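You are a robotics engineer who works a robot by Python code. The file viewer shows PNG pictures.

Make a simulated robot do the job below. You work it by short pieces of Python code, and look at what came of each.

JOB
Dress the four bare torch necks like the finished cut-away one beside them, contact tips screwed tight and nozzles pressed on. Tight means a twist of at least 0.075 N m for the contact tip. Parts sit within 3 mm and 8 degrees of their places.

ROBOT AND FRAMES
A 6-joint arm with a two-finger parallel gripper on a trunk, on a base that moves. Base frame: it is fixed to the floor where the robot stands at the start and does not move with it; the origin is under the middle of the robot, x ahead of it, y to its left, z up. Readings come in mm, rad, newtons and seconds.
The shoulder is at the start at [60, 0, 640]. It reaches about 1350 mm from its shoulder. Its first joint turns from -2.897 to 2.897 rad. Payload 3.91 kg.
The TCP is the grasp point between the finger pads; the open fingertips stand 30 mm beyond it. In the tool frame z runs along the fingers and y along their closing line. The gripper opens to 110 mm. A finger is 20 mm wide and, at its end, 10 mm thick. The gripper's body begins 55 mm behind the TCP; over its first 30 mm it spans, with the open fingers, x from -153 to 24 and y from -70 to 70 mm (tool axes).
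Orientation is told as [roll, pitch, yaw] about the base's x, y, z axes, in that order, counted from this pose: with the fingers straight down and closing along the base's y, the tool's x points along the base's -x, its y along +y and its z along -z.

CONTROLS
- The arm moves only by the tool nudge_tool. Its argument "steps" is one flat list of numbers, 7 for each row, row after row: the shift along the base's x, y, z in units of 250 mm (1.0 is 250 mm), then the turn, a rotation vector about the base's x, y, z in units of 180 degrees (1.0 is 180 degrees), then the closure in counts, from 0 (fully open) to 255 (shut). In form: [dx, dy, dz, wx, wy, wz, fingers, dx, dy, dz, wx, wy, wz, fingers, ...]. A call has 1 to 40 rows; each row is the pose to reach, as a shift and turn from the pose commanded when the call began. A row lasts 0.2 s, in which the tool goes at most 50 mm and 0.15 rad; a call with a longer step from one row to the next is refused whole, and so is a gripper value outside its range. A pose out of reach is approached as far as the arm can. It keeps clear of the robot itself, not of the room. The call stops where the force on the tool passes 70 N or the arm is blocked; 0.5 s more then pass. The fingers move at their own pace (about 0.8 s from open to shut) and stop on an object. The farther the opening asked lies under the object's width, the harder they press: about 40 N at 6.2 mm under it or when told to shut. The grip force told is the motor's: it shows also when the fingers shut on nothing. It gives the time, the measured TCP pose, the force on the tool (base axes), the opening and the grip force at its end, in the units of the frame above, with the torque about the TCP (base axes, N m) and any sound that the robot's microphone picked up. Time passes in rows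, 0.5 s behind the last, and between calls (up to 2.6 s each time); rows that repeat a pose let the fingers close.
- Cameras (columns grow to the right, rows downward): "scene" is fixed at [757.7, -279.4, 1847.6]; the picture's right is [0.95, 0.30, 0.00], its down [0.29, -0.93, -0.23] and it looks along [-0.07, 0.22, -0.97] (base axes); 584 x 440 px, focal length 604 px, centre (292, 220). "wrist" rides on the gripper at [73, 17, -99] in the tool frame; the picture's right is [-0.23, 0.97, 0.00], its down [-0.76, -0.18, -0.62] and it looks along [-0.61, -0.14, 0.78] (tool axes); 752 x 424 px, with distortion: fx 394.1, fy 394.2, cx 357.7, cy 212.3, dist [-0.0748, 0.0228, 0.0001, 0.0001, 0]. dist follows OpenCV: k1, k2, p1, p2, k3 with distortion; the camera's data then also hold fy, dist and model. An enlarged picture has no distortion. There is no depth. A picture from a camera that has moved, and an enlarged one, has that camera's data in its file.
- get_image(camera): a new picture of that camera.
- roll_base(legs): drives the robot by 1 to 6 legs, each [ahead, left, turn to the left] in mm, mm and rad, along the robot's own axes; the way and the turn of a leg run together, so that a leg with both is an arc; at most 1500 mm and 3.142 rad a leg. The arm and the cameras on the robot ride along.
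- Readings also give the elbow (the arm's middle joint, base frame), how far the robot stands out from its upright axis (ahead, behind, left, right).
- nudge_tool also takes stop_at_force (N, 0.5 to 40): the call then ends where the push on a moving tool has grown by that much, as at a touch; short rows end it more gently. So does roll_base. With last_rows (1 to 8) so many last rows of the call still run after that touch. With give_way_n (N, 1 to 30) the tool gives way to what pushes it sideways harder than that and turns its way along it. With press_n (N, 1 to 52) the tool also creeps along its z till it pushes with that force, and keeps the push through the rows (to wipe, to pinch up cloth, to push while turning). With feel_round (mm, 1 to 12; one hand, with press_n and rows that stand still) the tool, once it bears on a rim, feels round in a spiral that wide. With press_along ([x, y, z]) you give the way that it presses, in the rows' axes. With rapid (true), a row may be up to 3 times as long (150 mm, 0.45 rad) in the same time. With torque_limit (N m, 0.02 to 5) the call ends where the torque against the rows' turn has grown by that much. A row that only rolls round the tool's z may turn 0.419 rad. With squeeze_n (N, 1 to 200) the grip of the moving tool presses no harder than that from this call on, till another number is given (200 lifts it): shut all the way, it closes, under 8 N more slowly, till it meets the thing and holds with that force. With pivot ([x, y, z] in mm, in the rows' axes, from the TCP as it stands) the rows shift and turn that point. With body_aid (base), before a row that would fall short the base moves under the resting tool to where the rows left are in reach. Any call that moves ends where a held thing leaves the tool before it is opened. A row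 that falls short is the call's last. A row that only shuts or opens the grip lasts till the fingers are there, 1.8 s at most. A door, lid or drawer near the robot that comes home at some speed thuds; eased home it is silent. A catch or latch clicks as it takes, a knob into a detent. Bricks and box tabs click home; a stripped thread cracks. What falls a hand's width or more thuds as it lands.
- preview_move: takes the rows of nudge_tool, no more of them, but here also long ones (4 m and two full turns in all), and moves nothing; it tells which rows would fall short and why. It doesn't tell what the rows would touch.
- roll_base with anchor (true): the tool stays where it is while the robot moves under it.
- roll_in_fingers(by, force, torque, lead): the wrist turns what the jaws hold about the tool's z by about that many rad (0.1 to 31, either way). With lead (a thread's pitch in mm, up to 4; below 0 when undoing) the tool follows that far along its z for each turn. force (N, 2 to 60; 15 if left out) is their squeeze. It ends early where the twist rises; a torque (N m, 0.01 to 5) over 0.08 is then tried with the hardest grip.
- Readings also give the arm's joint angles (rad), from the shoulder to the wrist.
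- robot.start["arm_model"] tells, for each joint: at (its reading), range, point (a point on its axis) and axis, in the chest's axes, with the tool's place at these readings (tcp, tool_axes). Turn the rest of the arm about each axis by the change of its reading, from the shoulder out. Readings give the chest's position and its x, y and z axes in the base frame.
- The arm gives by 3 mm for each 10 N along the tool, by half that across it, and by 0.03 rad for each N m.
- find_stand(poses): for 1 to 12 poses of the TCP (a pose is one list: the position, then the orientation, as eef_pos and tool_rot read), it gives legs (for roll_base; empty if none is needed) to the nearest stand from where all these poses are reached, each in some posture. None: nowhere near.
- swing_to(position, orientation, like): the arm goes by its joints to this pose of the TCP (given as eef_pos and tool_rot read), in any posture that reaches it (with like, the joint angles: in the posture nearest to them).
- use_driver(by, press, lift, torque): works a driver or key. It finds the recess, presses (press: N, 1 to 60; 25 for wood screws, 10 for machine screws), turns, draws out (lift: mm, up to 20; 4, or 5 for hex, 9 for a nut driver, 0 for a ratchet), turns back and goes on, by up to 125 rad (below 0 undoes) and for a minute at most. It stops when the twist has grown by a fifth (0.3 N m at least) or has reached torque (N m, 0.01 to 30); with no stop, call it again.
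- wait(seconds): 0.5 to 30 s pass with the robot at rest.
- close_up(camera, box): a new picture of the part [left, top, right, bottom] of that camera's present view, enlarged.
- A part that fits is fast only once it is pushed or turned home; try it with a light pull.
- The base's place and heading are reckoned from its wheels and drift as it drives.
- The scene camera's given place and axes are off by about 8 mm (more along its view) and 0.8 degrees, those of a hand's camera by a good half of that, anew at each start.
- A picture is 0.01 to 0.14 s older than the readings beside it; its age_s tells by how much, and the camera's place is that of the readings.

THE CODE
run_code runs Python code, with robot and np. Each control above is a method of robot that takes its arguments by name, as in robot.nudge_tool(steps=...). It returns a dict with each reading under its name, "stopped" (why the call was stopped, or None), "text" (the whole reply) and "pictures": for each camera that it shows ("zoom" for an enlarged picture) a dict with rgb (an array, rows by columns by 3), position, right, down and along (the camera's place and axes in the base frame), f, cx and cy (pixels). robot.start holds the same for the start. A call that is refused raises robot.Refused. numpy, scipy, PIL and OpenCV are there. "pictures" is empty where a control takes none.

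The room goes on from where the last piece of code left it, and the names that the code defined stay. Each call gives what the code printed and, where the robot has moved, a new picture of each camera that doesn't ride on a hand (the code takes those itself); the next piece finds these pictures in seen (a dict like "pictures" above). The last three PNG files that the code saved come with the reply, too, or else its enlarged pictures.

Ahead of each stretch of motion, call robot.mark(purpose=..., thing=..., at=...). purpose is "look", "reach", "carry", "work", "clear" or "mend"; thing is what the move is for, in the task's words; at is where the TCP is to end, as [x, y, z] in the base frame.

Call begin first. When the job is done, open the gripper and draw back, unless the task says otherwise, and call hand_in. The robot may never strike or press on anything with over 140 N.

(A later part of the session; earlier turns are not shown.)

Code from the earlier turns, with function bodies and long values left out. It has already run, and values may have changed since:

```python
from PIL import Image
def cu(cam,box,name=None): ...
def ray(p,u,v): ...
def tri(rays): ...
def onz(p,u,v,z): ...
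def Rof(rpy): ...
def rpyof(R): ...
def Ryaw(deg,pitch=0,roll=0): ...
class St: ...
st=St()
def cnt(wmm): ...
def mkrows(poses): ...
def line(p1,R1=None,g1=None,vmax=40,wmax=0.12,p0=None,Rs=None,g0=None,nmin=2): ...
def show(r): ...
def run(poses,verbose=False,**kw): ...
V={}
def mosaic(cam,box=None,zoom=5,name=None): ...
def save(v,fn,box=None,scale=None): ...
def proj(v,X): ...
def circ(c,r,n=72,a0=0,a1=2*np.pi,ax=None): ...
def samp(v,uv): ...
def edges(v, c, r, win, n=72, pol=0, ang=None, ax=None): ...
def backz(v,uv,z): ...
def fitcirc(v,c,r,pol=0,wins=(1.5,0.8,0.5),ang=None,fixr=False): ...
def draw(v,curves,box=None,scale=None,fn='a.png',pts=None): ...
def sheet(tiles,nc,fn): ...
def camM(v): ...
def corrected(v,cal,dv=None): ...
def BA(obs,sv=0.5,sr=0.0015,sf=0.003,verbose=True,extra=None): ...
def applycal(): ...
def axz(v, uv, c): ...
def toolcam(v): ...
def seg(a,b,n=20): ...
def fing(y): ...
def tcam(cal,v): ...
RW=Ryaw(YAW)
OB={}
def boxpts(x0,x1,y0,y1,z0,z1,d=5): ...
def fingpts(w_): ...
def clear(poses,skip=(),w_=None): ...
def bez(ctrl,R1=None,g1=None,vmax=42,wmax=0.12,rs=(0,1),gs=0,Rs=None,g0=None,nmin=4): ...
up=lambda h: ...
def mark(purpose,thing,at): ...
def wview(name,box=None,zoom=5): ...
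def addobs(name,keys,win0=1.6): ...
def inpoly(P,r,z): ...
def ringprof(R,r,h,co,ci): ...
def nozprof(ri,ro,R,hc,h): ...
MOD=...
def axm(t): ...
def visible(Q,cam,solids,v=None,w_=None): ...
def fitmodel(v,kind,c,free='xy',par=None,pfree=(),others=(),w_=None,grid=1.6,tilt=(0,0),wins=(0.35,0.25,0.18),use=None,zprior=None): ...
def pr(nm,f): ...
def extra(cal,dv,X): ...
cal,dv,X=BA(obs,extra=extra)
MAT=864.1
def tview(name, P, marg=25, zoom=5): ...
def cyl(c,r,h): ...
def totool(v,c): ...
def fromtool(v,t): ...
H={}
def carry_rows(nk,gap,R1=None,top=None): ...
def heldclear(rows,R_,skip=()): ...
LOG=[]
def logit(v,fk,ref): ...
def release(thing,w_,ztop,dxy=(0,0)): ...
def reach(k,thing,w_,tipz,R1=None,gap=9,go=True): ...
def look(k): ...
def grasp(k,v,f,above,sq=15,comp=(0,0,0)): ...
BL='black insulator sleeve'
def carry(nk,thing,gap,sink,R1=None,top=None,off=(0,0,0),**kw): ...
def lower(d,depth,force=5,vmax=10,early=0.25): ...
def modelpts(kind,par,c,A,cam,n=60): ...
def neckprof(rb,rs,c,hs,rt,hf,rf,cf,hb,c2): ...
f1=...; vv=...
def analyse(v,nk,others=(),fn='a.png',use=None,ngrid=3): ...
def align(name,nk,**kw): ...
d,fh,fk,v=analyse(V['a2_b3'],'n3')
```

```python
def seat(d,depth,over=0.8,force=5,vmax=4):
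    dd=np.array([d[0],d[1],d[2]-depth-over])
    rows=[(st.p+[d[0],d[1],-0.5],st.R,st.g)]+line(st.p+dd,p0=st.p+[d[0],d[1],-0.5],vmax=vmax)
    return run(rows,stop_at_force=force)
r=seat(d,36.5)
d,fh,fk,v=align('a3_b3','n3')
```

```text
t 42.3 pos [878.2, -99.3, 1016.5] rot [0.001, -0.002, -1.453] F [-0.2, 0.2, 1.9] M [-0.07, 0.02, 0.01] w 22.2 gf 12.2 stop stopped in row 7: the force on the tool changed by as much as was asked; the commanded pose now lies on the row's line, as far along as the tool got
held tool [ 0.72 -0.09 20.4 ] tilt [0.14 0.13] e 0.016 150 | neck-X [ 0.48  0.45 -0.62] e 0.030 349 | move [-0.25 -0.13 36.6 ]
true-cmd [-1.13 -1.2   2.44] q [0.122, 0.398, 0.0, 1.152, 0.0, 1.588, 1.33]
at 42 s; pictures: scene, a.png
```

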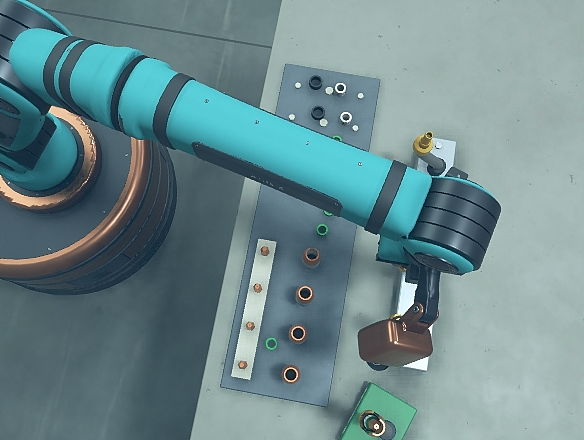

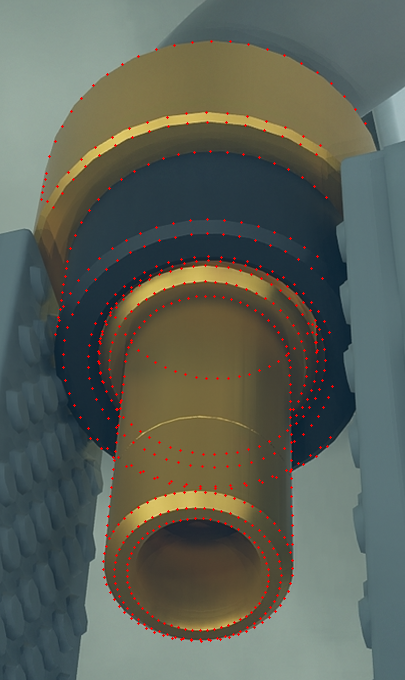

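```python
st.p=st.p+[-1.3,-0.8,1.3+0.4]
# holder strip as obstacle
hold=[onz(V['S0'],u/0.59778,v_/0.59778,874.2) for u,v_ in [(176,678),(241,689),(147,1184),(78,1171)]]
for i,s in enumerate(np.linspace(0,1,45)):
    a=(hold[0]+hold[1])/2; b=(hold[2]+hold[3])/2; u=(b-a)/np.linalg.norm(b-a); c=a+u*10+(b-a-u*20)*s; OB['H%d'%i]=(c[0],c[1],15,874.3)
def yawscan(k,od,above,gone=(),yaws=range(-125,-35,10),w_=None):
    out=[]
    for y in yaws:
        ps=[(np.array([*X[k][:2],MAT+above+30]),Ryaw(y),cnt(w)) for w in(od,w_ or od+12)]
        c=clear(ps,skip=[k,*gone]); out.append((y,c['fing'][0],c['fing'][1],c['body'][0]))
    print(k,out)
yawscan('b2',23,1); yawscan('b1',23,1,['b2'])
for k in['w1','w2','w3','w4']: yawscan(k,19,1,['b1','b2'])
yawscan('g4',19,1,yaws=[-180,-173,-165,-155,-145,-135,-50,-40,-30,-20],w_=29)
```

```text
b2 [(-125, -2.9, 'P5', 69.9), (-115, -2.9, 'P5', 69.9), (-105, -2.9, 'P5', 69.9), (-95, -2.9, 'P5', 69.9), (-85, -2.7, 'P5', 69.9), (-75, -0.6, 'P5', 59.5), (-65, 1.9, 'P5', 47.5), (-55, 4.5, 'P5', 25.0), (-45, 7.2, 'P5', -0.0)]
b1 [(-125, -2.9, 'P2', 70.0), (-115, -2.9, 'P2', 70.0), (-105, -2.9, 'P2', 69.9), (-95, -2.9, 'P2', 69.9), (-85, -2.9, 'p1', 69.9), (-75, -2.9, 'P2', 69.9), (-65, -1.5, 'p1', 47.6), (-55, -2.0, 'p1', 35.5), (-45, -2.9, 'p1', 43.3)]
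w1 [(-125, -2.9, 'P2', 69.9), (-115, -2.9, 'P2', 69.9), (-105, -2.9, 'P2', 69.9), (-95, -2.9, 'P2', 69.0), (-85, -2.9, 'P2', 51.3), (-75, -2.9, 'P2', 29.5), (-65, -2.9, 'P2', 3.8), (-55, -2.9, 'P2', 2.2), (-45, -2.9, 'P2', 10.8)]
w2 [(-125, -2.9, 'p6', 44.7), (-115, -2.9, 'p6', 47.6), (-105, -2.9, 'p6', 46.5), (-95, -2.9, 'p6', 41.3), (-85, -2.9, 'p6', 32.2), (-75, -1.1, 'p6', 14.1), (-65, 1.6, 'p6', 3.0), (-55, 3.9, 'p6', -9.9), (-45, 3.5, 'P5', -11.1)]
w3 [(-125, 6.2, 'p9', -4.3), (-115, 3.9, 'p9', 9.4), (-105, 1.7, 'p9', 17.9), (-95, 0.0, 'p9', 18.0), (-85, -2.0, 'p9', 18.0), (-75, -3.0, 'p9', 13.2), (-65, -3.0, 'p9', -2.8), (-55, -3.0, 'p9', -9.9), (-45, -3.0, 'p9', -12.5)]
w4 [(-125, 6.5, 'p10', 48.4), (-115, 8.7, 'p10', 46.4), (-105, 6.3, 'p10', 31.9), (-95, 4.1, 'p10', 19.1), (-85, 2.3, 'p10', 17.9), (-75, 0.3, 'p10', 17.9), (-65, -2.2, 'p10', 17.9), (-55, -2.9, 'p10', 17.9), (-45, -2.9, 'p10', 17.9)]
g4 [(-180, 8.5, 'z3', 17.9), (-173, 11.2, 'z3', 17.9), (-165, 8.3, 'H28', 18.0), (-155, 4.6, 'H29', 18.0), (-145, 1.5, 'H30', 18.0), (-135, -1.2, 'H30', 18.0), (-50, -4.1, 'H34', -4.8), (-40, -4.5, 'z3', -3.1), (-30, -5.5, 'z3', 4.2), (-20, -1.9, 'z3', 6.3)]
at 42 s; pictures: none, as the robot has not moved
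```

```python
def grasp(k,v,f,above,sq=15,comp=(0,0,0),guard=False,minabove=None):
    hh={'b':12,'w':16,'g':8,'z':68}[k[0]]
    assert f['err']<0.05 and np.abs(f['c']-X[k]).max()<4.5
    d=f['c']+up(-hh+above+30)-v['p']+np.array(comp)
    rows=bez([st.p,st.p+d*[1,1,0.4],st.p+d],vmax=9,nmin=3); t0=np.array([0,0,30-hh+above])
    def held(nm):
        p=np.array(st.last['eef_pos']); R=Rof(st.last['tool_rot'])
        v=tview(nm,cyl(p+R@t0,15,hh),marg=8); f=fitmodel(v,k[0],fromtool(v,t0),free='xyz',grid=2.6,wins=(0.5,0.4,0.3,0.2))
        f=fitmodel(v,k[0],f['c'],free='xyz',grid=0.8,wins=(0.5,0.4,0.3,0.2))
        return v,fitmodel(v,k[0],f['c'],free='xyzt',grid=0.5)
    if guard:
        r=run(rows,stop_at_force=4); v,f=held('d_'+k); t=totool(v,f['c']); ab=t[2]+hh-30; print('before closing',t,'tips above mat',ab,f['err'])
        if r['stopped'] or ab<minabove or ab>above+1.6: return v,f
        rows=[]
    rows.append((st.p+(0 if guard else d),st.R,255))
    r=run(rows,squeeze_n=sq)
    v,f=held('g_'+k)
    H.update(kind=k[0],t=totool(v,f['c']),h=hh); print('held',H['t'],'tilt',np.degrees(f['tilt']),'e %.3f %d'%(f['err'],f['n'])); draw(v,[f['Q']],fn='c.png',scale=1)
    OB.pop(k,None); return None
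release(BL,33,1021)
v,f=reach('b2',BL,33,MAT+5.5,R1=Ryaw(-68))
out=grasp('b2',v,f,5.5)
```

```text
t 43.8 pos [878.5, -100.3, 1059.5] rot [0.0, -0.002, -1.453] F [-0.1, 0.0, 0.9] M [0.03, 0.0, -0.04] w 33.2 gf 0.1 stop None
reach b2 14 {'body': (52.0, 'f2', 13), 'fing': (10.3, 'b2', 13)}
t 47.0 pos [681.3, 132.8, 916.1] rot [0.004, 0.003, -1.187] F [-0.8, 0.4, 0.3] M [0.0, 0.0, -0.01] w 33.2 gf 0.0 stop None
b2 fit-X [ 0.92  0.25 -0.58] e 0.012 254 in tool [-2.2  -0.06 39.52]
true-cmd [-0.82  1.88  0.53] q [-0.208, 0.079, 0.0, 1.768, 0.002, 1.29, 1.395]
t 49.7 pos [682.5, 126.7, 899.3] rot [0.008, -0.001, -1.189] F [0.0, 0.5, -0.6] M [0.0, -0.03, 0.01] w 21.8 gf 12.3 stop None
held [ 1.06 -0.07 22.76] tilt [-0.06 -0.14] e 0.013 210
at 50 s; pictures: scene, b.png, c.png
```

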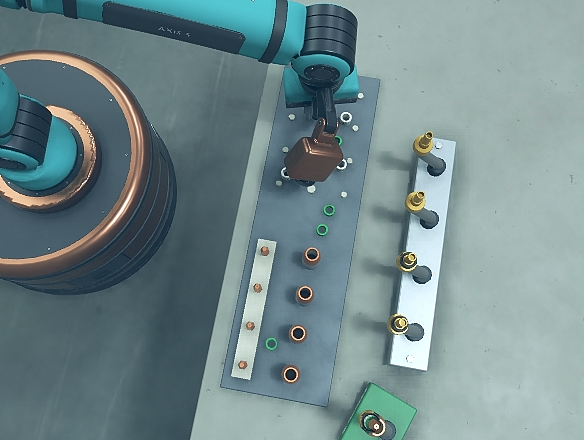

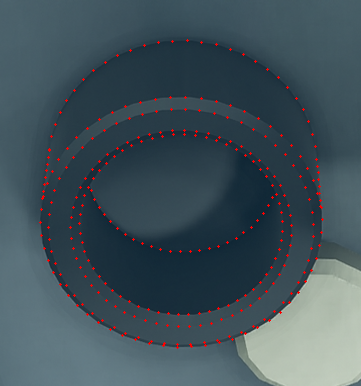

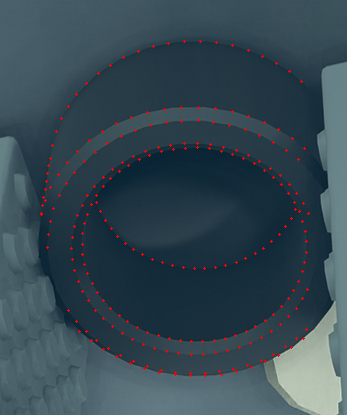

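```python
def good(fh,fk): return fh['err']<0.04 and fk['err']<0.07 and np.abs(np.degrees(fh['tilt'])).max()<1.5
carry('n2',BL,7,36.5)
d,fh,fk,v=align('a_b2','n2'); assert good(fh,fk)
r=lower(d+[0.3,0.5,0],24.5-2.0)
d,fh,fk,v=align('a2_b2','n2')
```

```text
carry 14 {'body': (48.2, 'f2', 0), 'fing': (6.5, 'P5', 0)} (1.7, 'P5', 0)
Traceback (most recent call last):
  File "code39", line 3, in <module>
    carry('n2',BL,7,36.5)
    ~~~~~^^^^^^^^^^^^^^^^
  File "code31", line 7, in carry
    assert c['body'][0]>10 and c['fing'][0]>1.5 and hc[0]>2
           ^^^^^^^^^^^^^^^^^^^^^^^^^^^^^^^^^^^^^^^^^^^^^^^^
AssertionError
at 50 s; pictures: none, as the robot has not moved
```

```python
PEGS=[k for k in OB if k[0] in 'pP']
def carry(nk,thing,gap,sink,R1=None,top=None,off=(0,0,0),skip=()):
    rows,tg=carry_rows(nk,gap,R1,top)
    n=len(rows); rows=[(p+np.array(off)*(i+1)/n,R,g) for i,(p,R,g) in enumerate(rows)]
    c=clear(rows,w_=st.last['grip_width'],skip=skip); hc=heldclear(rows,{'b':11.5,'w':9.5,'g':9.5,'z':14.2,'t':7}[H['kind']],skip=PEGS+list(skip)); print('carry',len(rows),c,hc)
    assert c['body'][0]>10 and c['fing'][0]>1.5 and hc[0]>2
    mark('carry',thing,tg-up(gap+sink)); return run(rows)
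carry('n2',BL,7,36.5)
d,fh,fk,v=align('a_b2','n2'); assert good(fh,fk)
r=lower(d+[0.3,0.5,0],24.5-2.0)
d,fh,fk,v=align('a2_b2','n2')
```

```text
carry 14 {'body': (48.2, 'f2', 0), 'fing': (6.5, 'P5', 0)} (7.0, 'n2', 13)
t 53.1 pos [865.7, -10.4, 1063.0] rot [0.003, 0.0, -1.456] F [0.6, 0.1, -0.5] M [-0.01, -0.03, -0.02] w 21.8 gf 11.7 stop None
held tool [ 1.02 -0.08 22.84] tilt [-0.19 -0.04] e 0.010 223 | neck-X [ 1.38  2.2  -0.61] e 0.027 330 | move [ 1.8   0.17 -7.33]
true-cmd [-1.89 -0.15  0.41] q [0.014, 0.372, 0.0, 1.105, 0.0, 1.656, 1.443]
t 55.2 pos [868.5, -9.6, 1034.9] rot [0.003, -0.001, -1.456] F [-0.6, -0.4, 0.4] M [0.02, 0.0, -0.01] w 21.7 gf 11.7 stop None
held tool [ 0.87 -0.09 22.88] tilt [-0.19 -0.07] e 0.011 156 | neck-X [ 1.61  0.35 -0.84] e 0.033 309 | move [-1.62 -1.2  21.54]
true-cmd [-0.54  0.74  1.41] q [0.012, 0.37, 0.0, 1.162, 0.0, 1.6, 1.443]
at 55 s; pictures: scene, a.png
```

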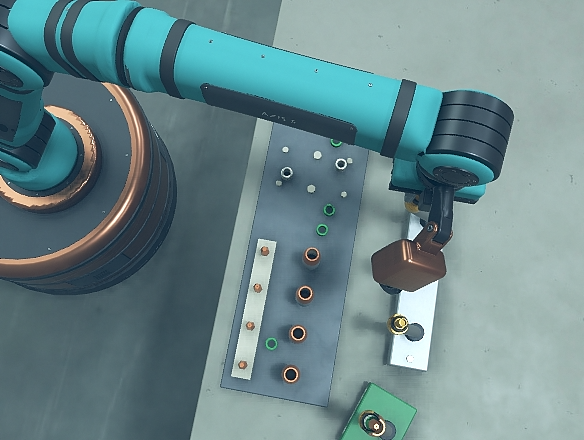

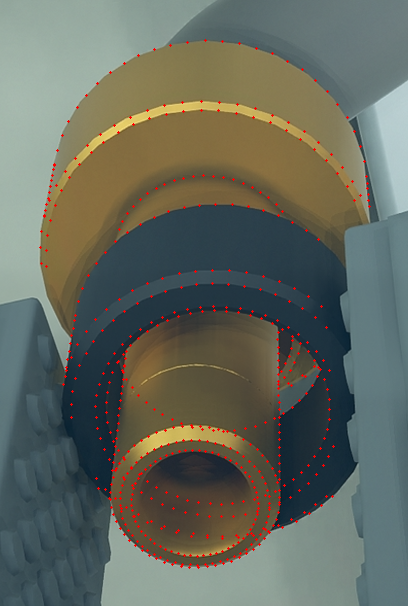

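```python
def resync(r):
    if r['stopped']:
        e=LOG[-1][1]; st.p=st.p+up(e[2]-0.3*r['wrist_force'][2]-0.3)
r=seat(d,36.5)
d,fh,fk,v=align('a3_b2','n2'); resync(r)
```

```text
t 56.7 pos [867.5, -11.2, 1029.9] rot [0.0, 0.002, -1.456] F [-0.8, 0.6, 0.3] M [0.01, -0.04, -0.01] w 21.7 gf 12.3 stop stopped in row 5: the force on the tool changed by as much as was asked; the commanded pose now lies on the row's line, as far along as the tool got
held tool [ 0.89 -0.09 22.86] tilt [-0.04  0.37] e 0.012 148 | neck-X [ 0.68  0.16 -0.06] e 0.046 304 | move [-0.14  0.36 26.39]
true-cmd [-0.19  0.26 12.29] q [0.016, 0.368, 0.0, 1.173, 0.003, 1.597, 1.44]
at 57 s; pictures: scene, a.png
```

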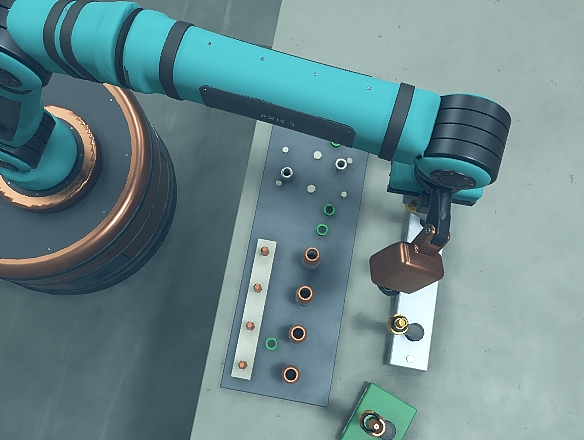

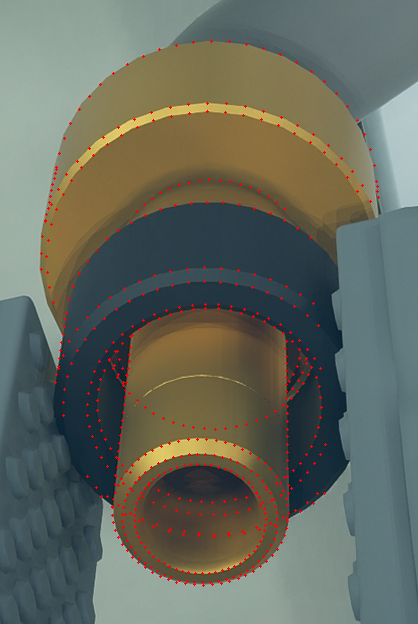

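```python
r=lower(d*[0.7,0.7,1],36.5+0.8,force=7,vmax=4)
d,fh,fk,v=align('a4_b2','n2'); resync(r)
```

```text
t 58.5 pos [867.0, -9.8, 1019.5] rot [0.003, 0.003, -1.456] F [0.2, 0.4, 0.6] M [0.02, 0.02, 0.02] w 21.7 gf 11.9 stop None
held tool [ 0.87 -0.09 22.87] tilt [0.12 0.06] e 0.018 149 | neck-X [-0.39  0.63 -0.2 ] e 0.029 343 | move [ 0.    0.21 36.66]
true-cmd [-0.42  0.16  1.04] q [0.014, 0.363, 0.0, 1.199, 0.002, 1.569, 1.442]
at 58 s; pictures: scene, a.png
```

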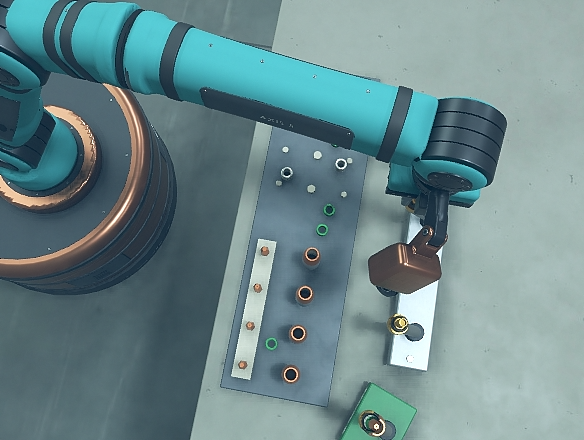

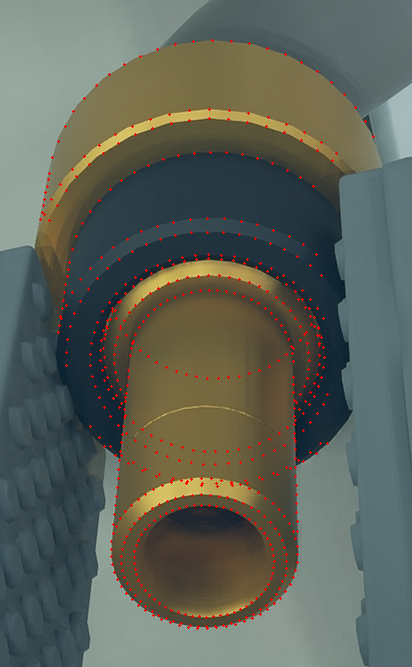

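```python
release(BL,33,1021)
v,f=reach('b1',BL,33,MAT+6,gap=6)
out=grasp('b1',v,f,6,guard=True,minabove=4.6)
print(out is None)
```

```text
t 60.1 pos [867.9, -11.9, 1059.3] rot [0.001, 0.003, -1.456] F [0.1, 0.3, -0.6] M [-0.02, 0.03, -0.01] w 33.0 gf 0.0 stop None
reach b1 14 {'body': (87.0, 'w3', 13), 'fing': (7.8, 'b1', 13)}
t 63.3 pos [662.4, 183.4, 912.3] rot [0.004, -0.001, -1.454] F [-0.1, -0.1, 0.9] M [0.01, -0.01, 0.03] w 33.0 gf 0.0 stop None
b1 fit-X [ 0.78  0.32 -0.5 ] e 0.011 262 in tool [-0.64  0.96 36.05]
true-cmd [-1.06  0.57  0.04] q [-0.295, 0.068, 0.0, 1.784, -0.003, 1.283, 1.752]
t 64.6 pos [664.1, 181.5, 901.0] rot [0.004, -0.001, -1.454] F [-0.1, 0.0, 0.1] M [-0.03, 0.0, -0.03] w 33.0 gf 0.0 stop None
before closing [-0.51  0.03 24.37] tips above mat 6.372628457412333 0.012966089147413401
t 66.5 pos [664.5, 181.4, 901.3] rot [0.002, -0.003, -1.454] F [0.9, -0.9, 1.2] M [0.02, 0.05, -0.01] w 22.5 gf 12.1 stop None
held [-0.4  -0.06 24.45] tilt [-0.01 -0.16] e 0.014 220
True
at 67 s; pictures: scene, b.png, c.png
```

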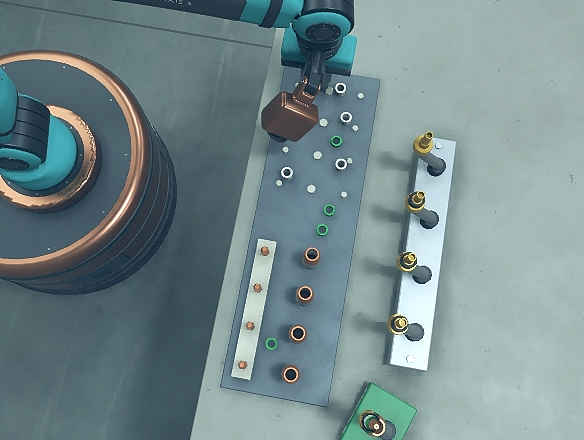

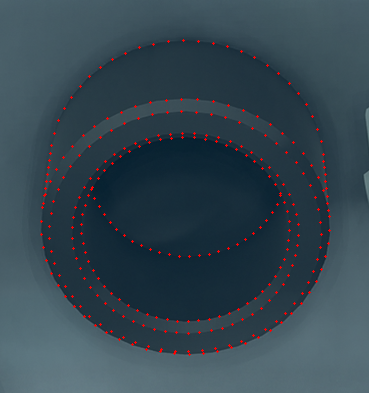

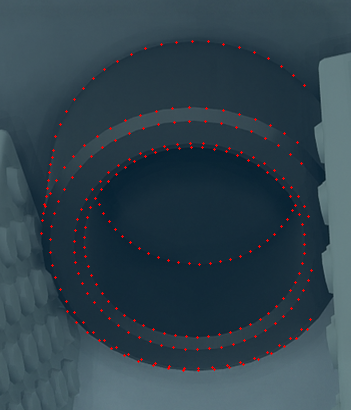

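```python
carry('n1',BL,7,36.5)
d,fh,fk,v=align('a_b1','n1'); assert good(fh,fk)
r=lower(d,24.5-2.5)
d,fh,fk,v=align('a2_b1','n1'); resync(r); assert good(fh,fk) and not r['stopped']
r=seat(d,36.5,force=8)
d,fh,fk,v=align('a3_b1','n1'); resync(r)
```

```text
carry 13 {'body': (81.0, 'w1', 0), 'fing': (8.2, 'P2', 0)} (7.0, 'n1', 12)
t 69.7 pos [858.6, 79.3, 1065.0] rot [0.004, 0.0, -1.454] F [-0.2, -0.2, 0.3] M [0.0, 0.01, -0.02] w 22.5 gf 11.5 stop None
held tool [-0.45 -0.08 24.54] tilt [ 0.24 -0.05] e 0.014 226 | neck-X [ 1.11  1.22 -1.47] e 0.020 346 | move [-1.02 -0.81 -7.  ]
true-cmd [0.98 0.75 0.1 ] q [-0.099, 0.367, 0.0, 1.112, 0.002, 1.656, 1.555]
t 71.6 pos [856.3, 79.9, 1035.1] rot [0.006, 0.0, -1.454] F [0.4, -0.2, 0.5] M [-0.02, 0.02, 0.0] w 22.5 gf 12.4 stop None
held tool [-0.45 -0.08 24.53] tilt [ 0.32 -0.15] e 0.019 183 | neck-X [1.11 0.04 0.02] e 0.024 283 | move [ 0.76  0.37 22.21]
true-cmd [ 0.16  0.32 -0.13] q [-0.098, 0.353, 0.0, 1.185, 0.002, 1.595, 1.553]
t 73.3 pos [856.3, 80.1, 1020.9] rot [0.003, 0.0, -1.454] F [-0.1, -0.7, 3.2] M [0.01, -0.02, 0.04] w 22.5 gf 11.7 stop None
held tool [-0.33 -0.11 24.51] tilt [-3.09 -0.58] e 0.017 159 | neck-X [ 0.46 -0.02 -0.15] e 0.025 354 | move [-0.01  0.21 35.94]
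true-cmd [0.21 0.79 1.2 ] q [-0.099, 0.353, 0.0, 1.21, 0.002, 1.573, 1.553]
at 73 s; pictures: scene, a.png
```

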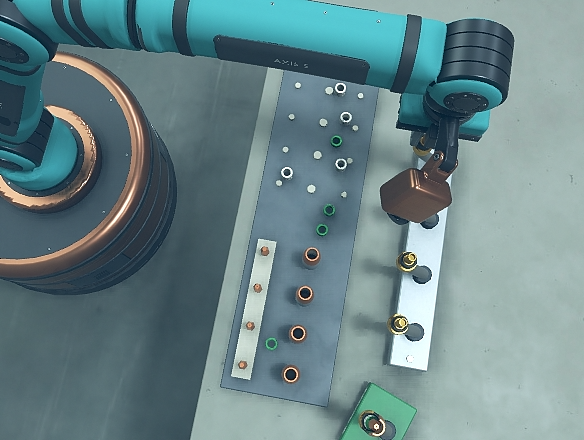

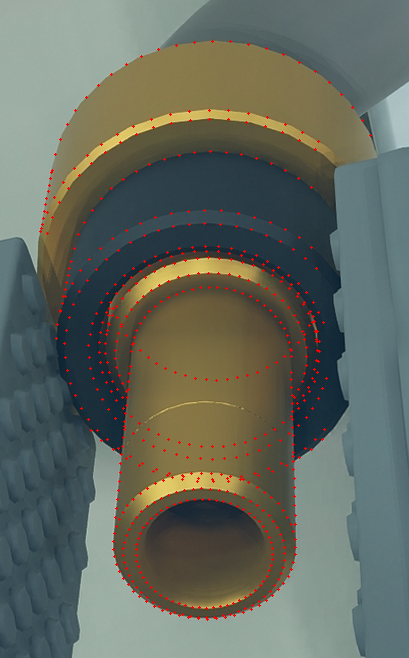

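```python
STACK={'b':24.5,'w':8.5,'g':0.5}   # depth of each part's top under the neck's top
def occl(nk,kinds): return [(k,MOD[k][1],X[nk]-up(STACK[k]),np.eye(3),0.4) for k in kinds]
def checkstack(name,nk,kinds,fn='a.png'):
    v=tview(name,cyl(X[nk],15,50),marg=10)
    fk=fitmodel(v,'n',X[nk],free='xyz',grid=3,others=occl(nk,kinds),wins=(0.5,0.4,0.3,0.2)); sh=fk['c']-X[nk]
    oth=[(a,b,c+sh,A,e) for a,b,c,A,e in occl(nk,kinds)]
    fk=fitmodel(v,'n',fk['c'],free='xyz',grid=0.4,others=oth,wins=(0.4,0.3,0.2,0.15)); Q=[fk['Q']]
    for k in kinds:
        f=fitmodel(v,k,fk['c']-up(STACK[k]),free='xyzt',grid=0.5,others=[('n',MOD['n'][1],fk['c'],np.eye(3),0)]+[o for o in oth if o[0]!=k],wins=(0.5,0.3,0.2,0.18))
        print(nk,k,'top rel',f['c']-fk['c'],'want',-STACK[k],'tilt',np.degrees(f['tilt']),'e %.3f %d'%(f['err'],f['n'])); Q.append(f['Q'])
    logit(v,fk,X[nk]); draw(v,Q,fn=fn,scale=1.3); return v,fk
release(BL,31,1021)
checkstack('c_b1','n1','b')
WH='white gas diffuser'
v,f=reach('w1',WH,31,MAT+7,gap=6)
```

```text
t 74.9 pos [856.6, 81.9, 1059.6] rot [-0.001, 0.002, -1.453] F [0.4, 0.9, -0.6] M [0.01, 0.01, 0.0] w 31.3 gf 0.1 stop None
n1 b top rel [ -0.06  -0.05 -24.65] want -24.5 tilt [0.1  0.04] e 0.017 180
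true-cmd [ 0.42  1.73 -0.57] q [-0.101, 0.363, 0.0, 1.124, 0.0, 1.649, 1.555]
reach w1 11 {'body': (51.1, 'f1', 10), 'fing': (8.5, 'w1', 10)}
t 77.6 pos [706.7, 182.4, 915.7] rot [0.002, -0.003, -1.457] F [0.5, -0.3, -0.2] M [0.04, -0.03, -0.01] w 31.3 gf 0.1 stop None
w1 fit-X [ 1.54 -0.69  1.07] e 0.012 283 in tool [-2.29  1.92 35.12]
true-cmd [-2.19  2.07 -0.88] q [-0.276, 0.136, 0.0, 1.696, -0.002, 1.304, 1.731]
at 78 s; pictures: scene, a.png, b.png
```

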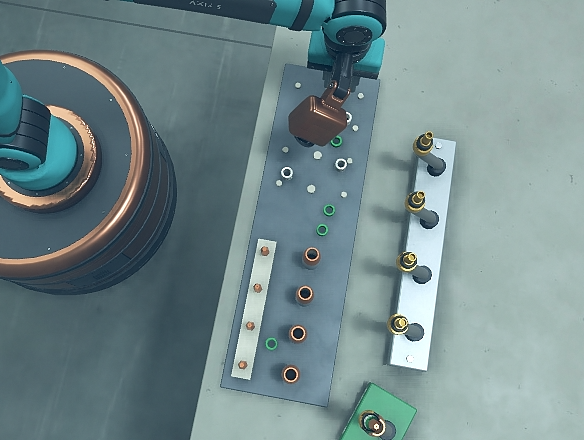

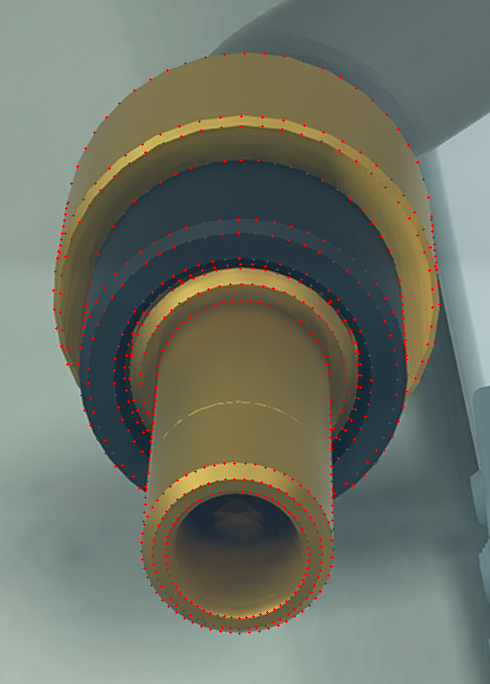

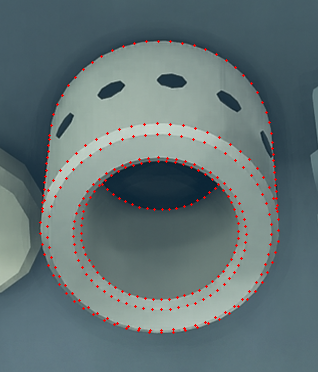

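```python
st.p=st.p+[-0.5,0.7,0.2]
grasp('w1',v,f,7)
carry('n1',WH,4,24.5)
d,fh,fk,v=align('a_w1','n1',others=occl('n1','b'))
```

```text
t 80.2 pos [709.4, 179.8, 902.2] rot [0.002, -0.003, -1.457] F [0.2, -1.4, 1.9] M [0.02, 0.02, 0.06] w 17.8 gf 12.4 stop None
held [ 0.6  -0.08 21.7 ] tilt [-0.01 -0.07] e 0.010 203
carry 12 {'body': (47.6, 'f1', 0), 'fing': (10.7, 'P2', 0)} (4.0, 'n1', 11)
t 83.1 pos [856.8, 79.2, 1062.8] rot [0.003, -0.005, -1.457] F [-1.0, -0.3, 0.6] M [0.0, -0.01, -0.03] w 17.8 gf 12.0 stop None
held tool [ 0.59 -0.09 21.71] tilt [-0.17 -0.11] e 0.011 198 | neck-X [ 0.82 -0.43 -0.7 ] e 0.020 272 | move [ 0.12 -0.74 -3.7 ]
true-cmd [-0.2   0.85 -0.28] q [-0.101, 0.361, 0.0, 1.121, -0.003, 1.651, 1.555]
at 83 s; pictures: scene, c.png, a.png
```

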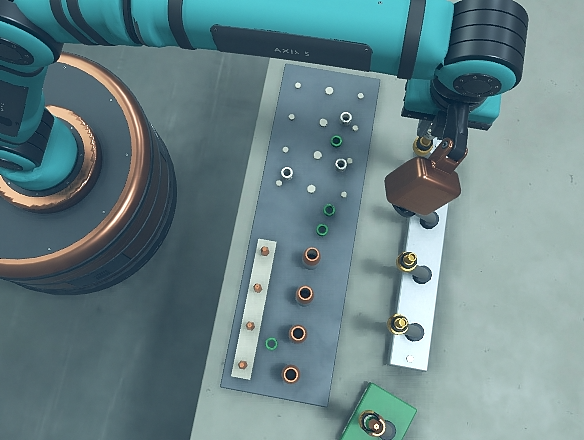

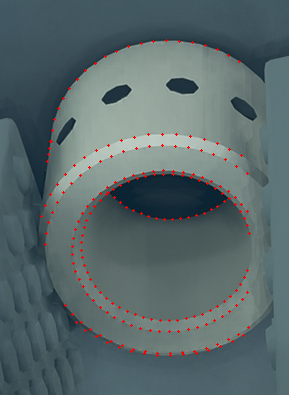

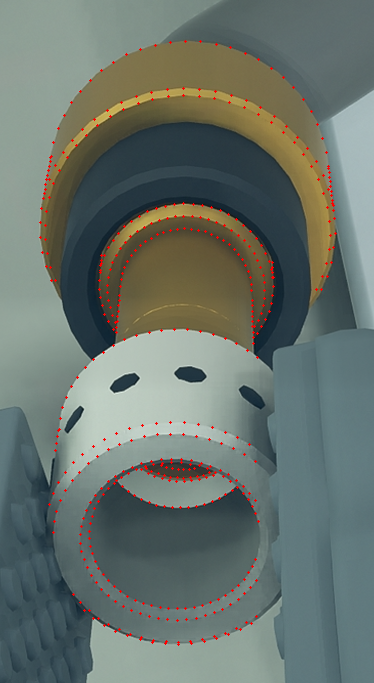

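```python
r=seat(d,24.5,force=8,vmax=5)
d,fh,fk,v=align('a2_w1','n1',others=occl('n1','b')); resync(r)
```

```text
t 85.3 pos [858.0, 78.8, 1034.8] rot [0.003, -0.005, -1.457] F [-0.8, 0.3, 3.1] M [0.01, 0.05, 0.02] w 17.8 gf 11.9 stop None
held tool [ 0.6  -0.07 21.68] tilt [-0.05 -0.01] e 0.011 131 | neck-X [ 1.37  0.54 -0.71] e 0.024 261 | move [-0.32  0.01 24.5 ]
true-cmd [0.14 0.79 0.49] q [-0.099, 0.356, 0.0, 1.183, -0.003, 1.595, 1.555]
at 85 s; pictures: scene, a.png
```

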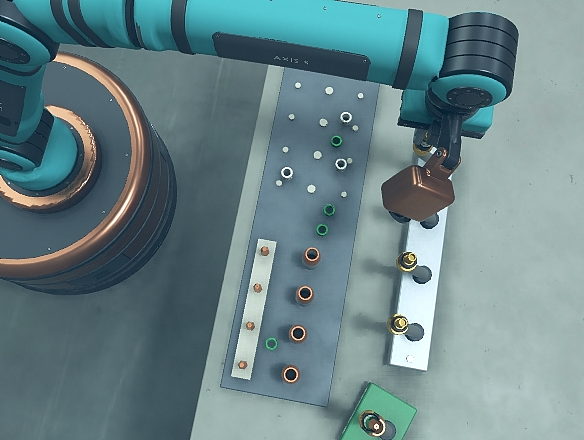

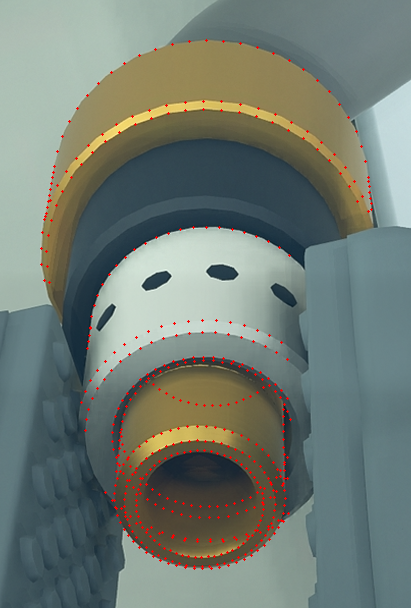

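```python
def place_ring(k,nk,thing,depth,under):
    carry(nk,thing,4,depth)
    d,fh,fk,v=align('a_'+k,nk,others=occl(nk,under)); assert good(fh,fk) and d[2]<-1.2
    if np.hypot(*d[:2])>1.5 and d[2]<-2.5:
        r=run(line(st.p+[d[0],d[1],d[2]+2.0]))
        d,fh,fk,v=align('a1_'+k,nk,others=occl(nk,under)); assert good(fh,fk)
    r=seat(d,depth,force=8,vmax=5)
    d,fh,fk,v=align('a2_'+k,nk,others=occl(nk,under)); resync(r)
    ok=abs(d[2]-depth)<0.8; print('SEATED' if ok else 'NOT SEATED'); return ok,d
release(WH,31,1021)
v,f=reach('w2',WH,31,MAT+7,gap=6); grasp('w2',v,f,7)
ok,d=place_ring('w2','n2',WH,24.5,'b')
```

```text
t 86.6 pos [856.0, 78.5, 1059.9] rot [0.002, -0.005, -1.457] F [0.4, 0.3, -0.6] M [-0.03, 0.05, 0.01] w 31.8 gf 0.0 stop None
reach w2 9 {'body': (34.8, 'f1', 8), 'fing': (8.5, 'w2', 8)}
t 88.9 pos [731.3, 130.8, 918.3] rot [0.002, -0.005, -1.457] F [0.0, 0.7, 0.2] M [-0.01, 0.0, 0.0] w 31.8 gf 0.1 stop None
w2 fit-X [1.06 0.72 0.09] e 0.011 290 in tool [-0.01  0.01 36.59]
true-cmd [-0.07  0.04  0.59] q [-0.195, 0.157, 0.0, 1.669, -0.003, 1.311, 1.651]
t 91.6 pos [730.2, 132.3, 901.0] rot [0.002, -0.005, -1.456] F [1.6, -0.7, -0.2] M [0.01, 0.03, 0.01] w 18.1 gf 12.4 stop None
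held [ 0.38 -0.09 20.4 ] tilt [ 0.05 -0.04] e 0.012 209
carry 13 {'body': (31.0, 'f1', 0), 'fing': (8.3, 'p6', 0)} (4.0, 'n2', 12)
t 94.8 pos [868.3, -9.4, 1060.9] rot [0.002, -0.002, -1.455] F [-0.8, 0.2, -0.7] M [0.01, -0.02, 0.0] w 18.1 gf 12.0 stop None
held tool [ 0.37 -0.09 20.44] tilt [ 0.12 -0.03] e 0.012 210 | neck-X [ 1.65 -0.26 -0.05] e 0.023 254 | move [-0.13 -0.19 -3.83]
true-cmd [ 0.11  0.18 -0.13] q [0.012, 0.375, 0.0, 1.103, -0.002, 1.655, 1.442]
t 98.1 pos [867.2, -10.8, 1033.2] rot [0.002, 0.0, -1.452] F [-1.2, 0.7, 1.9] M [0.0, 0.04, 0.02] w 18.1 gf 12.0 stop None
held tool [ 0.24 -0.12 20.6 ] tilt [0.66 0.09] e 0.015 134 | neck-X [ 0.57 -0.63  0.28] e 0.035 257 | move [ 0.03  0.03 24.22]
true-cmd [0.14 0.12 1.11] q [0.014, 0.368, 0.0, 1.168, 0.0, 1.6, 1.438]
SEATED
at 98 s; pictures: scene, b.png, c.png, a.png
```

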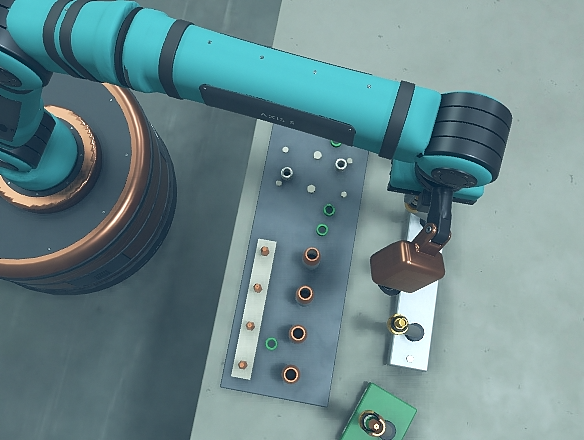

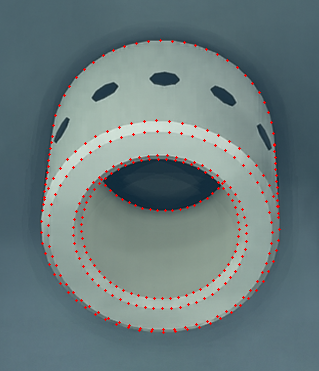

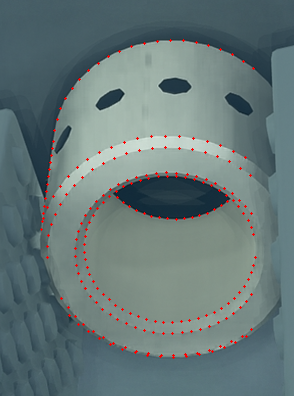

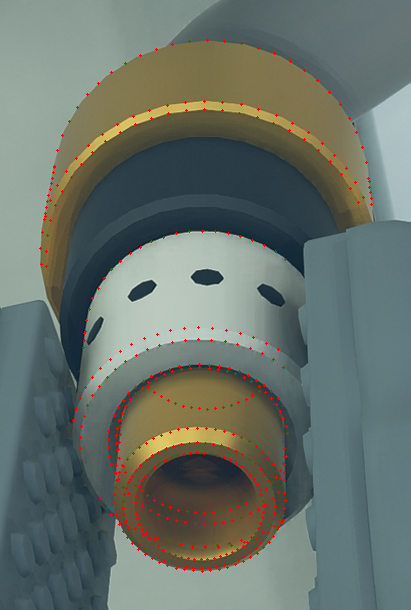

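```python
release(WH,31,1021)
v,f=reach('w3',WH,31,MAT+7,gap=6); grasp('w3',v,f,7)
ok,d=place_ring('w3','n3',WH,24.5,'b')
```

```text
t 99.4 pos [866.9, -11.9, 1060.1] rot [0.003, -0.006, -1.451] F [0.4, 0.8, 0.0] M [0.01, -0.01, -0.01] w 31.2 gf 0.1 stop None
reach w3 9 {'body': (30.1, 'f1', 7), 'fing': (8.5, 'w3', 8)}
t 101.5 pos [745.9, 48.1, 916.7] rot [0.003, -0.006, -1.451] F [0.2, -1.0, 0.0] M [-0.01, 0.0, -0.02] w 31.2 gf 0.1 stop None
w3 fit-X [ 1.12  0.54 -1.16] e 0.012 286 in tool [ 0.46 -0.11 35.77]
true-cmd [ 0.05 -0.3  -0.23] q [-0.073, 0.162, 0.0, 1.663, -0.005, 1.307, 1.527]
t 104.2 pos [747.1, 48.8, 901.6] rot [0.002, -0.006, -1.451] F [0.6, -0.6, 0.6] M [-0.01, 0.03, -0.03] w 18.1 gf 12.2 stop None
held [ 0.11 -0.07 21.08] tilt [0.12 0.03] e 0.011 201
carry 13 {'body': (26.5, 'f1', 0), 'fing': (9.1, 'p9', 0)} (4.0, 'n3', 12)
t 107.6 pos [878.5, -101.2, 1062.5] rot [0.0, -0.005, -1.459] F [-0.2, -0.4, 0.2] M [0.05, 0.02, -0.01] w 18.1 gf 12.0 stop None
held tool [ 0.11 -0.08 21.09] tilt [-0.04  0.03] e 0.013 203 | neck-X [ 0.42  0.45 -0.31] e 0.020 246 | move [-1.77  0.99 -4.31]
true-cmd [ 1.79 -0.87  0.33] q [0.12, 0.412, 0.0, 1.045, -0.005, 1.677, 1.337]
t 108.6 pos [875.7, -100.2, 1059.4] rot [0.003, -0.004, -1.458] F [-0.2, 1.6, 0.0] M [-0.01, 0.0, 0.03] w 18.1 gf 12.0 stop None
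held tool [ 0.11 -0.08 21.08] tilt [ 0.08 -0.04] e 0.011 205 | neck-X [-0.45 -0.27 -0.29] e 0.022 256 | move [ 0.77 -0.11 -1.84]
true-cmd [ 0.98 -0.83  0.16] q [0.12, 0.405, 0.0, 1.061, -0.002, 1.667, 1.337]
t 111.0 pos [876.4, -99.3, 1033.2] rot [0.0, 0.0, -1.459] F [2.6, -1.2, 3.6] M [-0.07, -0.11, -0.05] w 18.1 gf 11.8 stop None
held tool [ 0.38  0.03 20.56] tilt [-0.02  0.07] e 0.022 145 | neck-X [ 0.89 -0.03  0.85] e 0.024 252 | move [ 0.19 -0.43 23.99]
true-cmd [ 0.79 -0.72  0.94] q [0.12, 0.4, 0.0, 1.119, 0.0, 1.62, 1.337]
SEATED
at 111 s; pictures: scene, b.png, c.png, a.png
```

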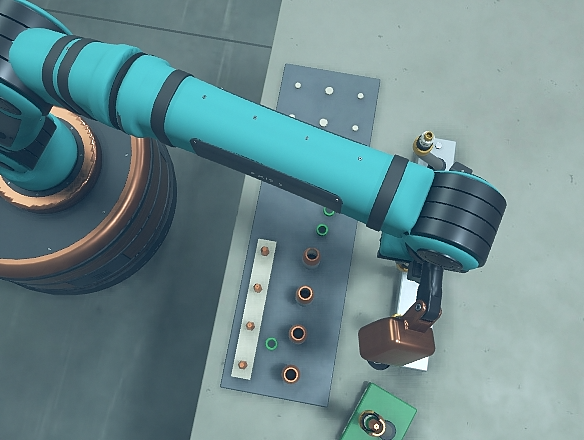

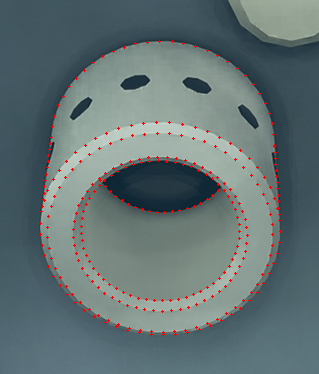

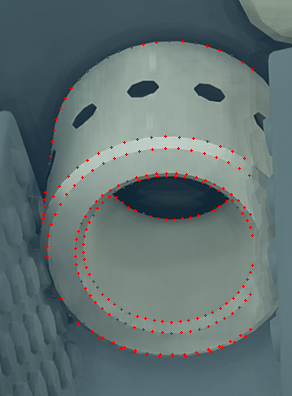

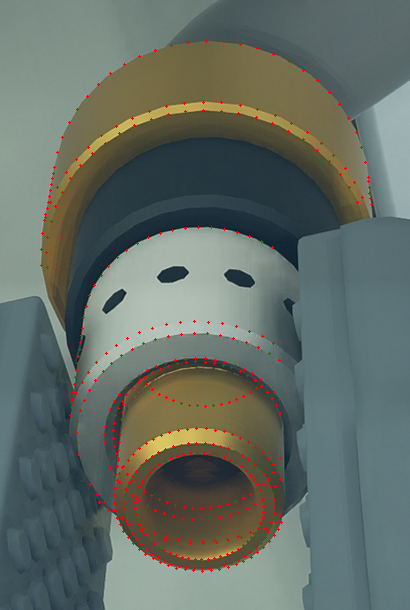

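```python
def analyse(v,nk,others=(),fn='a.png',use=None,ngrid=3):
    occ=[(H['kind'],MOD[H['kind']][1],fromtool(v,H['t']),np.eye(3),0.6)]
    fk=fitmodel(v,'n',X[nk],free='xyz',grid=ngrid,others=occ+list(others),wins=(0.5,0.4,0.3,0.2),use=use)
    fh=fitmodel(v,H['kind'],fromtool(v,H['t']),free='xyzt',grid=0.6,wins=(0.4,0.3,0.2,0.18),others=[('n',MOD['n'][1],fk['c'],np.eye(3),0.2)])
    occ=[(H['kind'],fh['par'],fh['c'],axm(fh['tilt']),0.5)]
    oth=[(a,b,c+fk['c']-X[nk],A,e) for a,b,c,A,e in others]
    fk=fitmodel(v,'n',fk['c'],free='xyz',grid=0.4,others=occ+oth,wins=(0.4,0.3,0.2,0.15),use=use)
    bot=fh['c']-axm(fh['tilt'])@up(H['h']); d=fk['c']-bot
    print('held tool',totool(v,fh['c']),'tilt',np.degrees(fh['tilt']),'e %.3f %d'%(fh['err'],fh['n']),'| neck-X',fk['c']-X[nk],'e %.3f %d'%(fk['err'],fk['n']),'| move',d)
    draw(v,[fh['Q'],fk['Q']],fn=fn,scale=1); return d,fh,fk,v
release(WH,31,1021)
checkstack('c_w3','n3','bw',fn='d.png')
v,f=reach('w4',WH,31,MAT+7,gap=6); grasp('w4',v,f,7)
ok,d=place_ring('w4','n4',WH,24.5,'b')
```

```text
t 113.2 pos [878.0, -99.1, 1060.1] rot [-0.002, -0.002, -1.459] F [-0.4, -0.5, -0.4] M [0.05, -0.03, -0.01] w 31.1 gf 0.0 stop None
n3 b top rel [  0.21   0.23 -24.46] want -24.5 tilt [0.1  0.09] e 0.016 111
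n3 w top rel [-0.25  0.11 -8.7 ] want -8.5 tilt [0.11 0.05] e 0.013 199
true-cmd [ 1.43 -1.05  0.16] q [0.122, 0.41, 0.0, 1.054, -0.002, 1.674, 1.337]
reach w4 12 {'body': (38.9, 'z1', 11), 'fing': (8.5, 'w4', 11)}
t 116.0 pos [664.5, 7.3, 916.0] rot [0.0, -0.002, -1.457] F [0.0, -0.1, 0.0] M [-0.05, 0.0, 0.01] w 31.1 gf 0.1 stop None
w4 fit-X [0.59 0.81 1.26] e 0.014 291 in tool [ 1.3   0.06 35.55]
true-cmd [ 0.17 -1.31 -0.45] q [-0.012, 0.028, 0.0, 1.826, -0.002, 1.286, 1.471]
t 119.6 pos [662.8, 10.5, 900.8] rot [0.0, 0.0, -1.457] F [-0.5, -0.7, -0.1] M [0.02, 0.02, 0.02] w 17.8 gf 11.9 stop None
held [-1.28 -0.09 21.31] tilt [0.04 0.03] e 0.012 188
carry 16 {'body': (29.1, 'z1', 0), 'fing': (9.0, 'p10', 0)} (4.0, 'n4', 15)
t 123.6 pos [887.6, -187.0, 1060.6] rot [0.002, -0.001, -1.454] F [0.4, -1.4, -0.7] M [0.0, 0.03, 0.0] w 17.8 gf 12.3 stop None
held tool [-1.27 -0.1  21.3 ] tilt [-0.01 -0.15] e 0.011 184 | neck-X [ 0.82  0.12 -0.91] e 0.023 249 | move [-0.67 -0.18 -3.76]
true-cmd [ 0.61  0.15 -0.25] q [0.223, 0.464, 0.0, 0.965, 0.0, 1.705, 1.232]
t 125.9 pos [887.1, -188.2, 1034.7] rot [0.0, 0.001, -1.454] F [-0.6, 1.2, 4.0] M [-0.01, 0.0, 0.02] w 17.5 gf 11.6 stop None
held tool [-1.45 -0.04 21.33] tilt [2.4  0.96] e 0.011 79 | neck-X [ 0.33 -0.25  0.24] e 0.025 234 | move [ 0.29 -0.2  24.33]
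true-cmd [ 0.61 -0.19  0.73] q [0.225, 0.452, 0.0, 1.035, 0.002, 1.649, 1.23]
SEATED
at 126 s; pictures: scene, b.png, c.png, a.png
```

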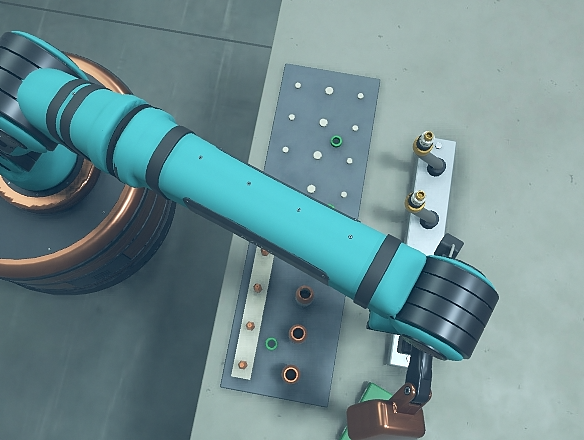

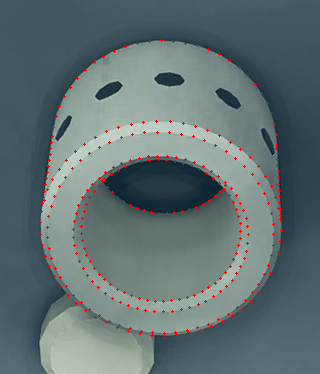

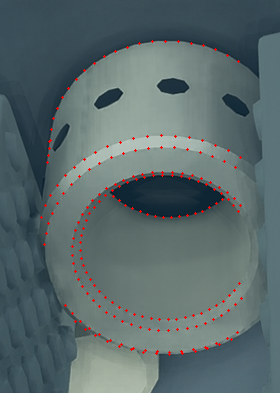

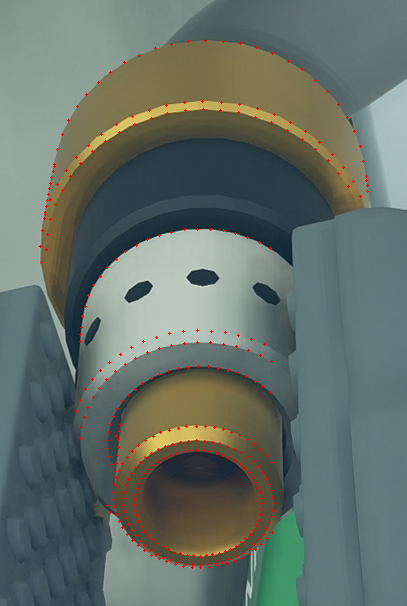

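```python
GR='green ring'
release(WH,30,1021)
checkstack('c_w4','n4','bw',fn='d.png')
def reach(k,thing,w_,tipz,R1=None,gap=9,go=True,rs=(0.05,0.8)):
    R1=RW if R1 is None else R1
    hv=np.array([*X[k][:2],X[k][2]+gap+30])
    a=st.p+up(25); b=np.array([hv[0],hv[1],max(st.p[2]+10,hv[2]+60)])
    rows=bez([st.p,a*0.75+0.25*np.array([hv[0],hv[1],a[2]]),b,hv+up(70),hv],R1,cnt(w_),rs=rs,gs=0.1,wmax=0.14)
    c=clear(rows); print('reach',k,len(rows),c)
    if not go: return rows
    assert c['body'][0]>10 and c['fing'][0]>5
    mark('reach',thing,[hv[0],hv[1],tipz+30]); r=run(rows)
    return look(k)
rows=reach('g4',GR,30,MAT+2.5,R1=Ryaw(-167),gap=7,go=False,rs=(0,0.8)); print(robot.preview_move(steps=mkrows(rows))['text'])
```

```text
t 128.2 pos [888.4, -188.7, 1060.1] rot [0.006, 0.001, -1.455] F [-0.4, -0.1, 0.6] M [0.0, 0.01, -0.02] w 29.7 gf 0.0 stop None
n4 b top rel [  0.11  -0.35 -24.64] want -24.5 tilt [ 0.08 -0.08] e 0.015 114
n4 w top rel [-0.16  0.23 -8.73] want -8.5 tilt [ 0.14 -0.06] e 0.018 205
true-cmd [ 1.75 -0.33 -0.71] q [0.223, 0.463, 0.0, 0.972, 0.002, 1.696, 1.232]
reach g4 20 {'body': (31.9, 'z4', 19), 'fing': (8.5, 'z4', 15)}
every row is in reach
at 128 s; pictures: scene, d.png
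```

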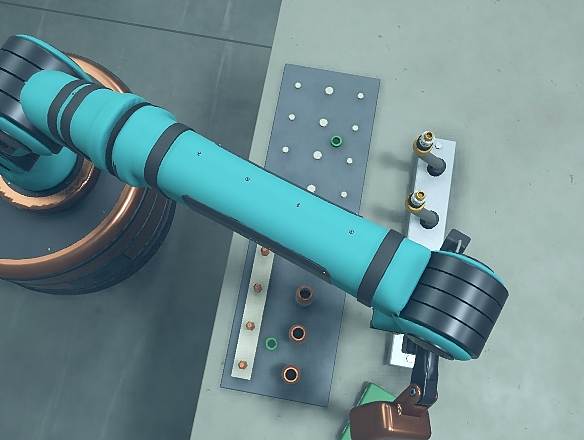

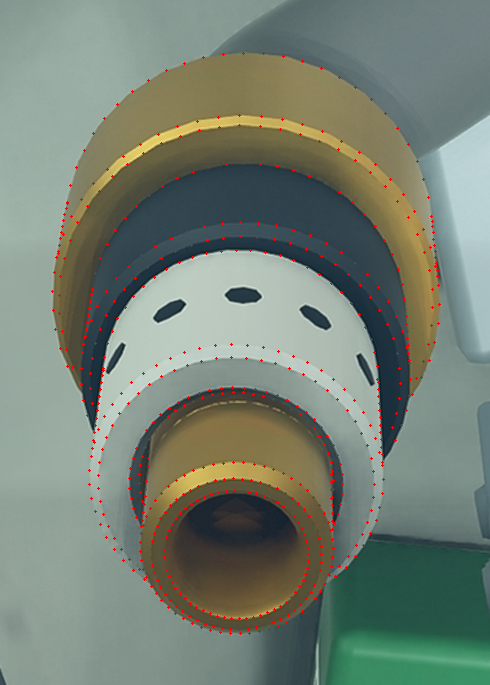

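```python
st.p=st.p+[0.6,-0.3,0]
k='g4'; hv=np.array([*X[k][:2],X[k][2]+7+30]); R1=Ryaw(-167)
rows=bez([st.p,st.p+[-45,-20,20],hv+[0,0,170],hv+up(130),hv+up(90),hv],R1,cnt(30),rs=(0,0.72),wmax=0.14)
print(len(rows),clear(rows),clear(rows,skip=['g4']))
mark('reach',GR,[hv[0],hv[1],MAT+32.5]); r=run(rows)
v,f=look('g4')
w_=robot.get_image(camera='wrist')['pictures']['wrist']; Image.fromarray(w_['rgb']).save('a.png')
```

```text
22 {'body': (31.9, 'z4', 21), 'fing': (8.9, 'z4', 17)} {'body': (31.9, 'z4', 21), 'fing': (8.9, 'z4', 17)}
t 133.0 pos [720.8, -263.1, 908.2] rot [0.005, 0.001, -2.912] F [-0.1, -0.6, -0.2] M [-0.01, 0.02, 0.0] w 29.7 gf 0.0 stop None
g4 fit-X [ 1.15  0.73 -0.4 ] e 0.014 282 in tool [ 0.26 -0.17 35.21]
true-cmd [-0.29 -0.08 -1.79] q [0.379, 0.206, 0.0, 1.623, -0.005, 1.306, 2.534]
at 133 s; pictures: scene, b.png, a.png
```

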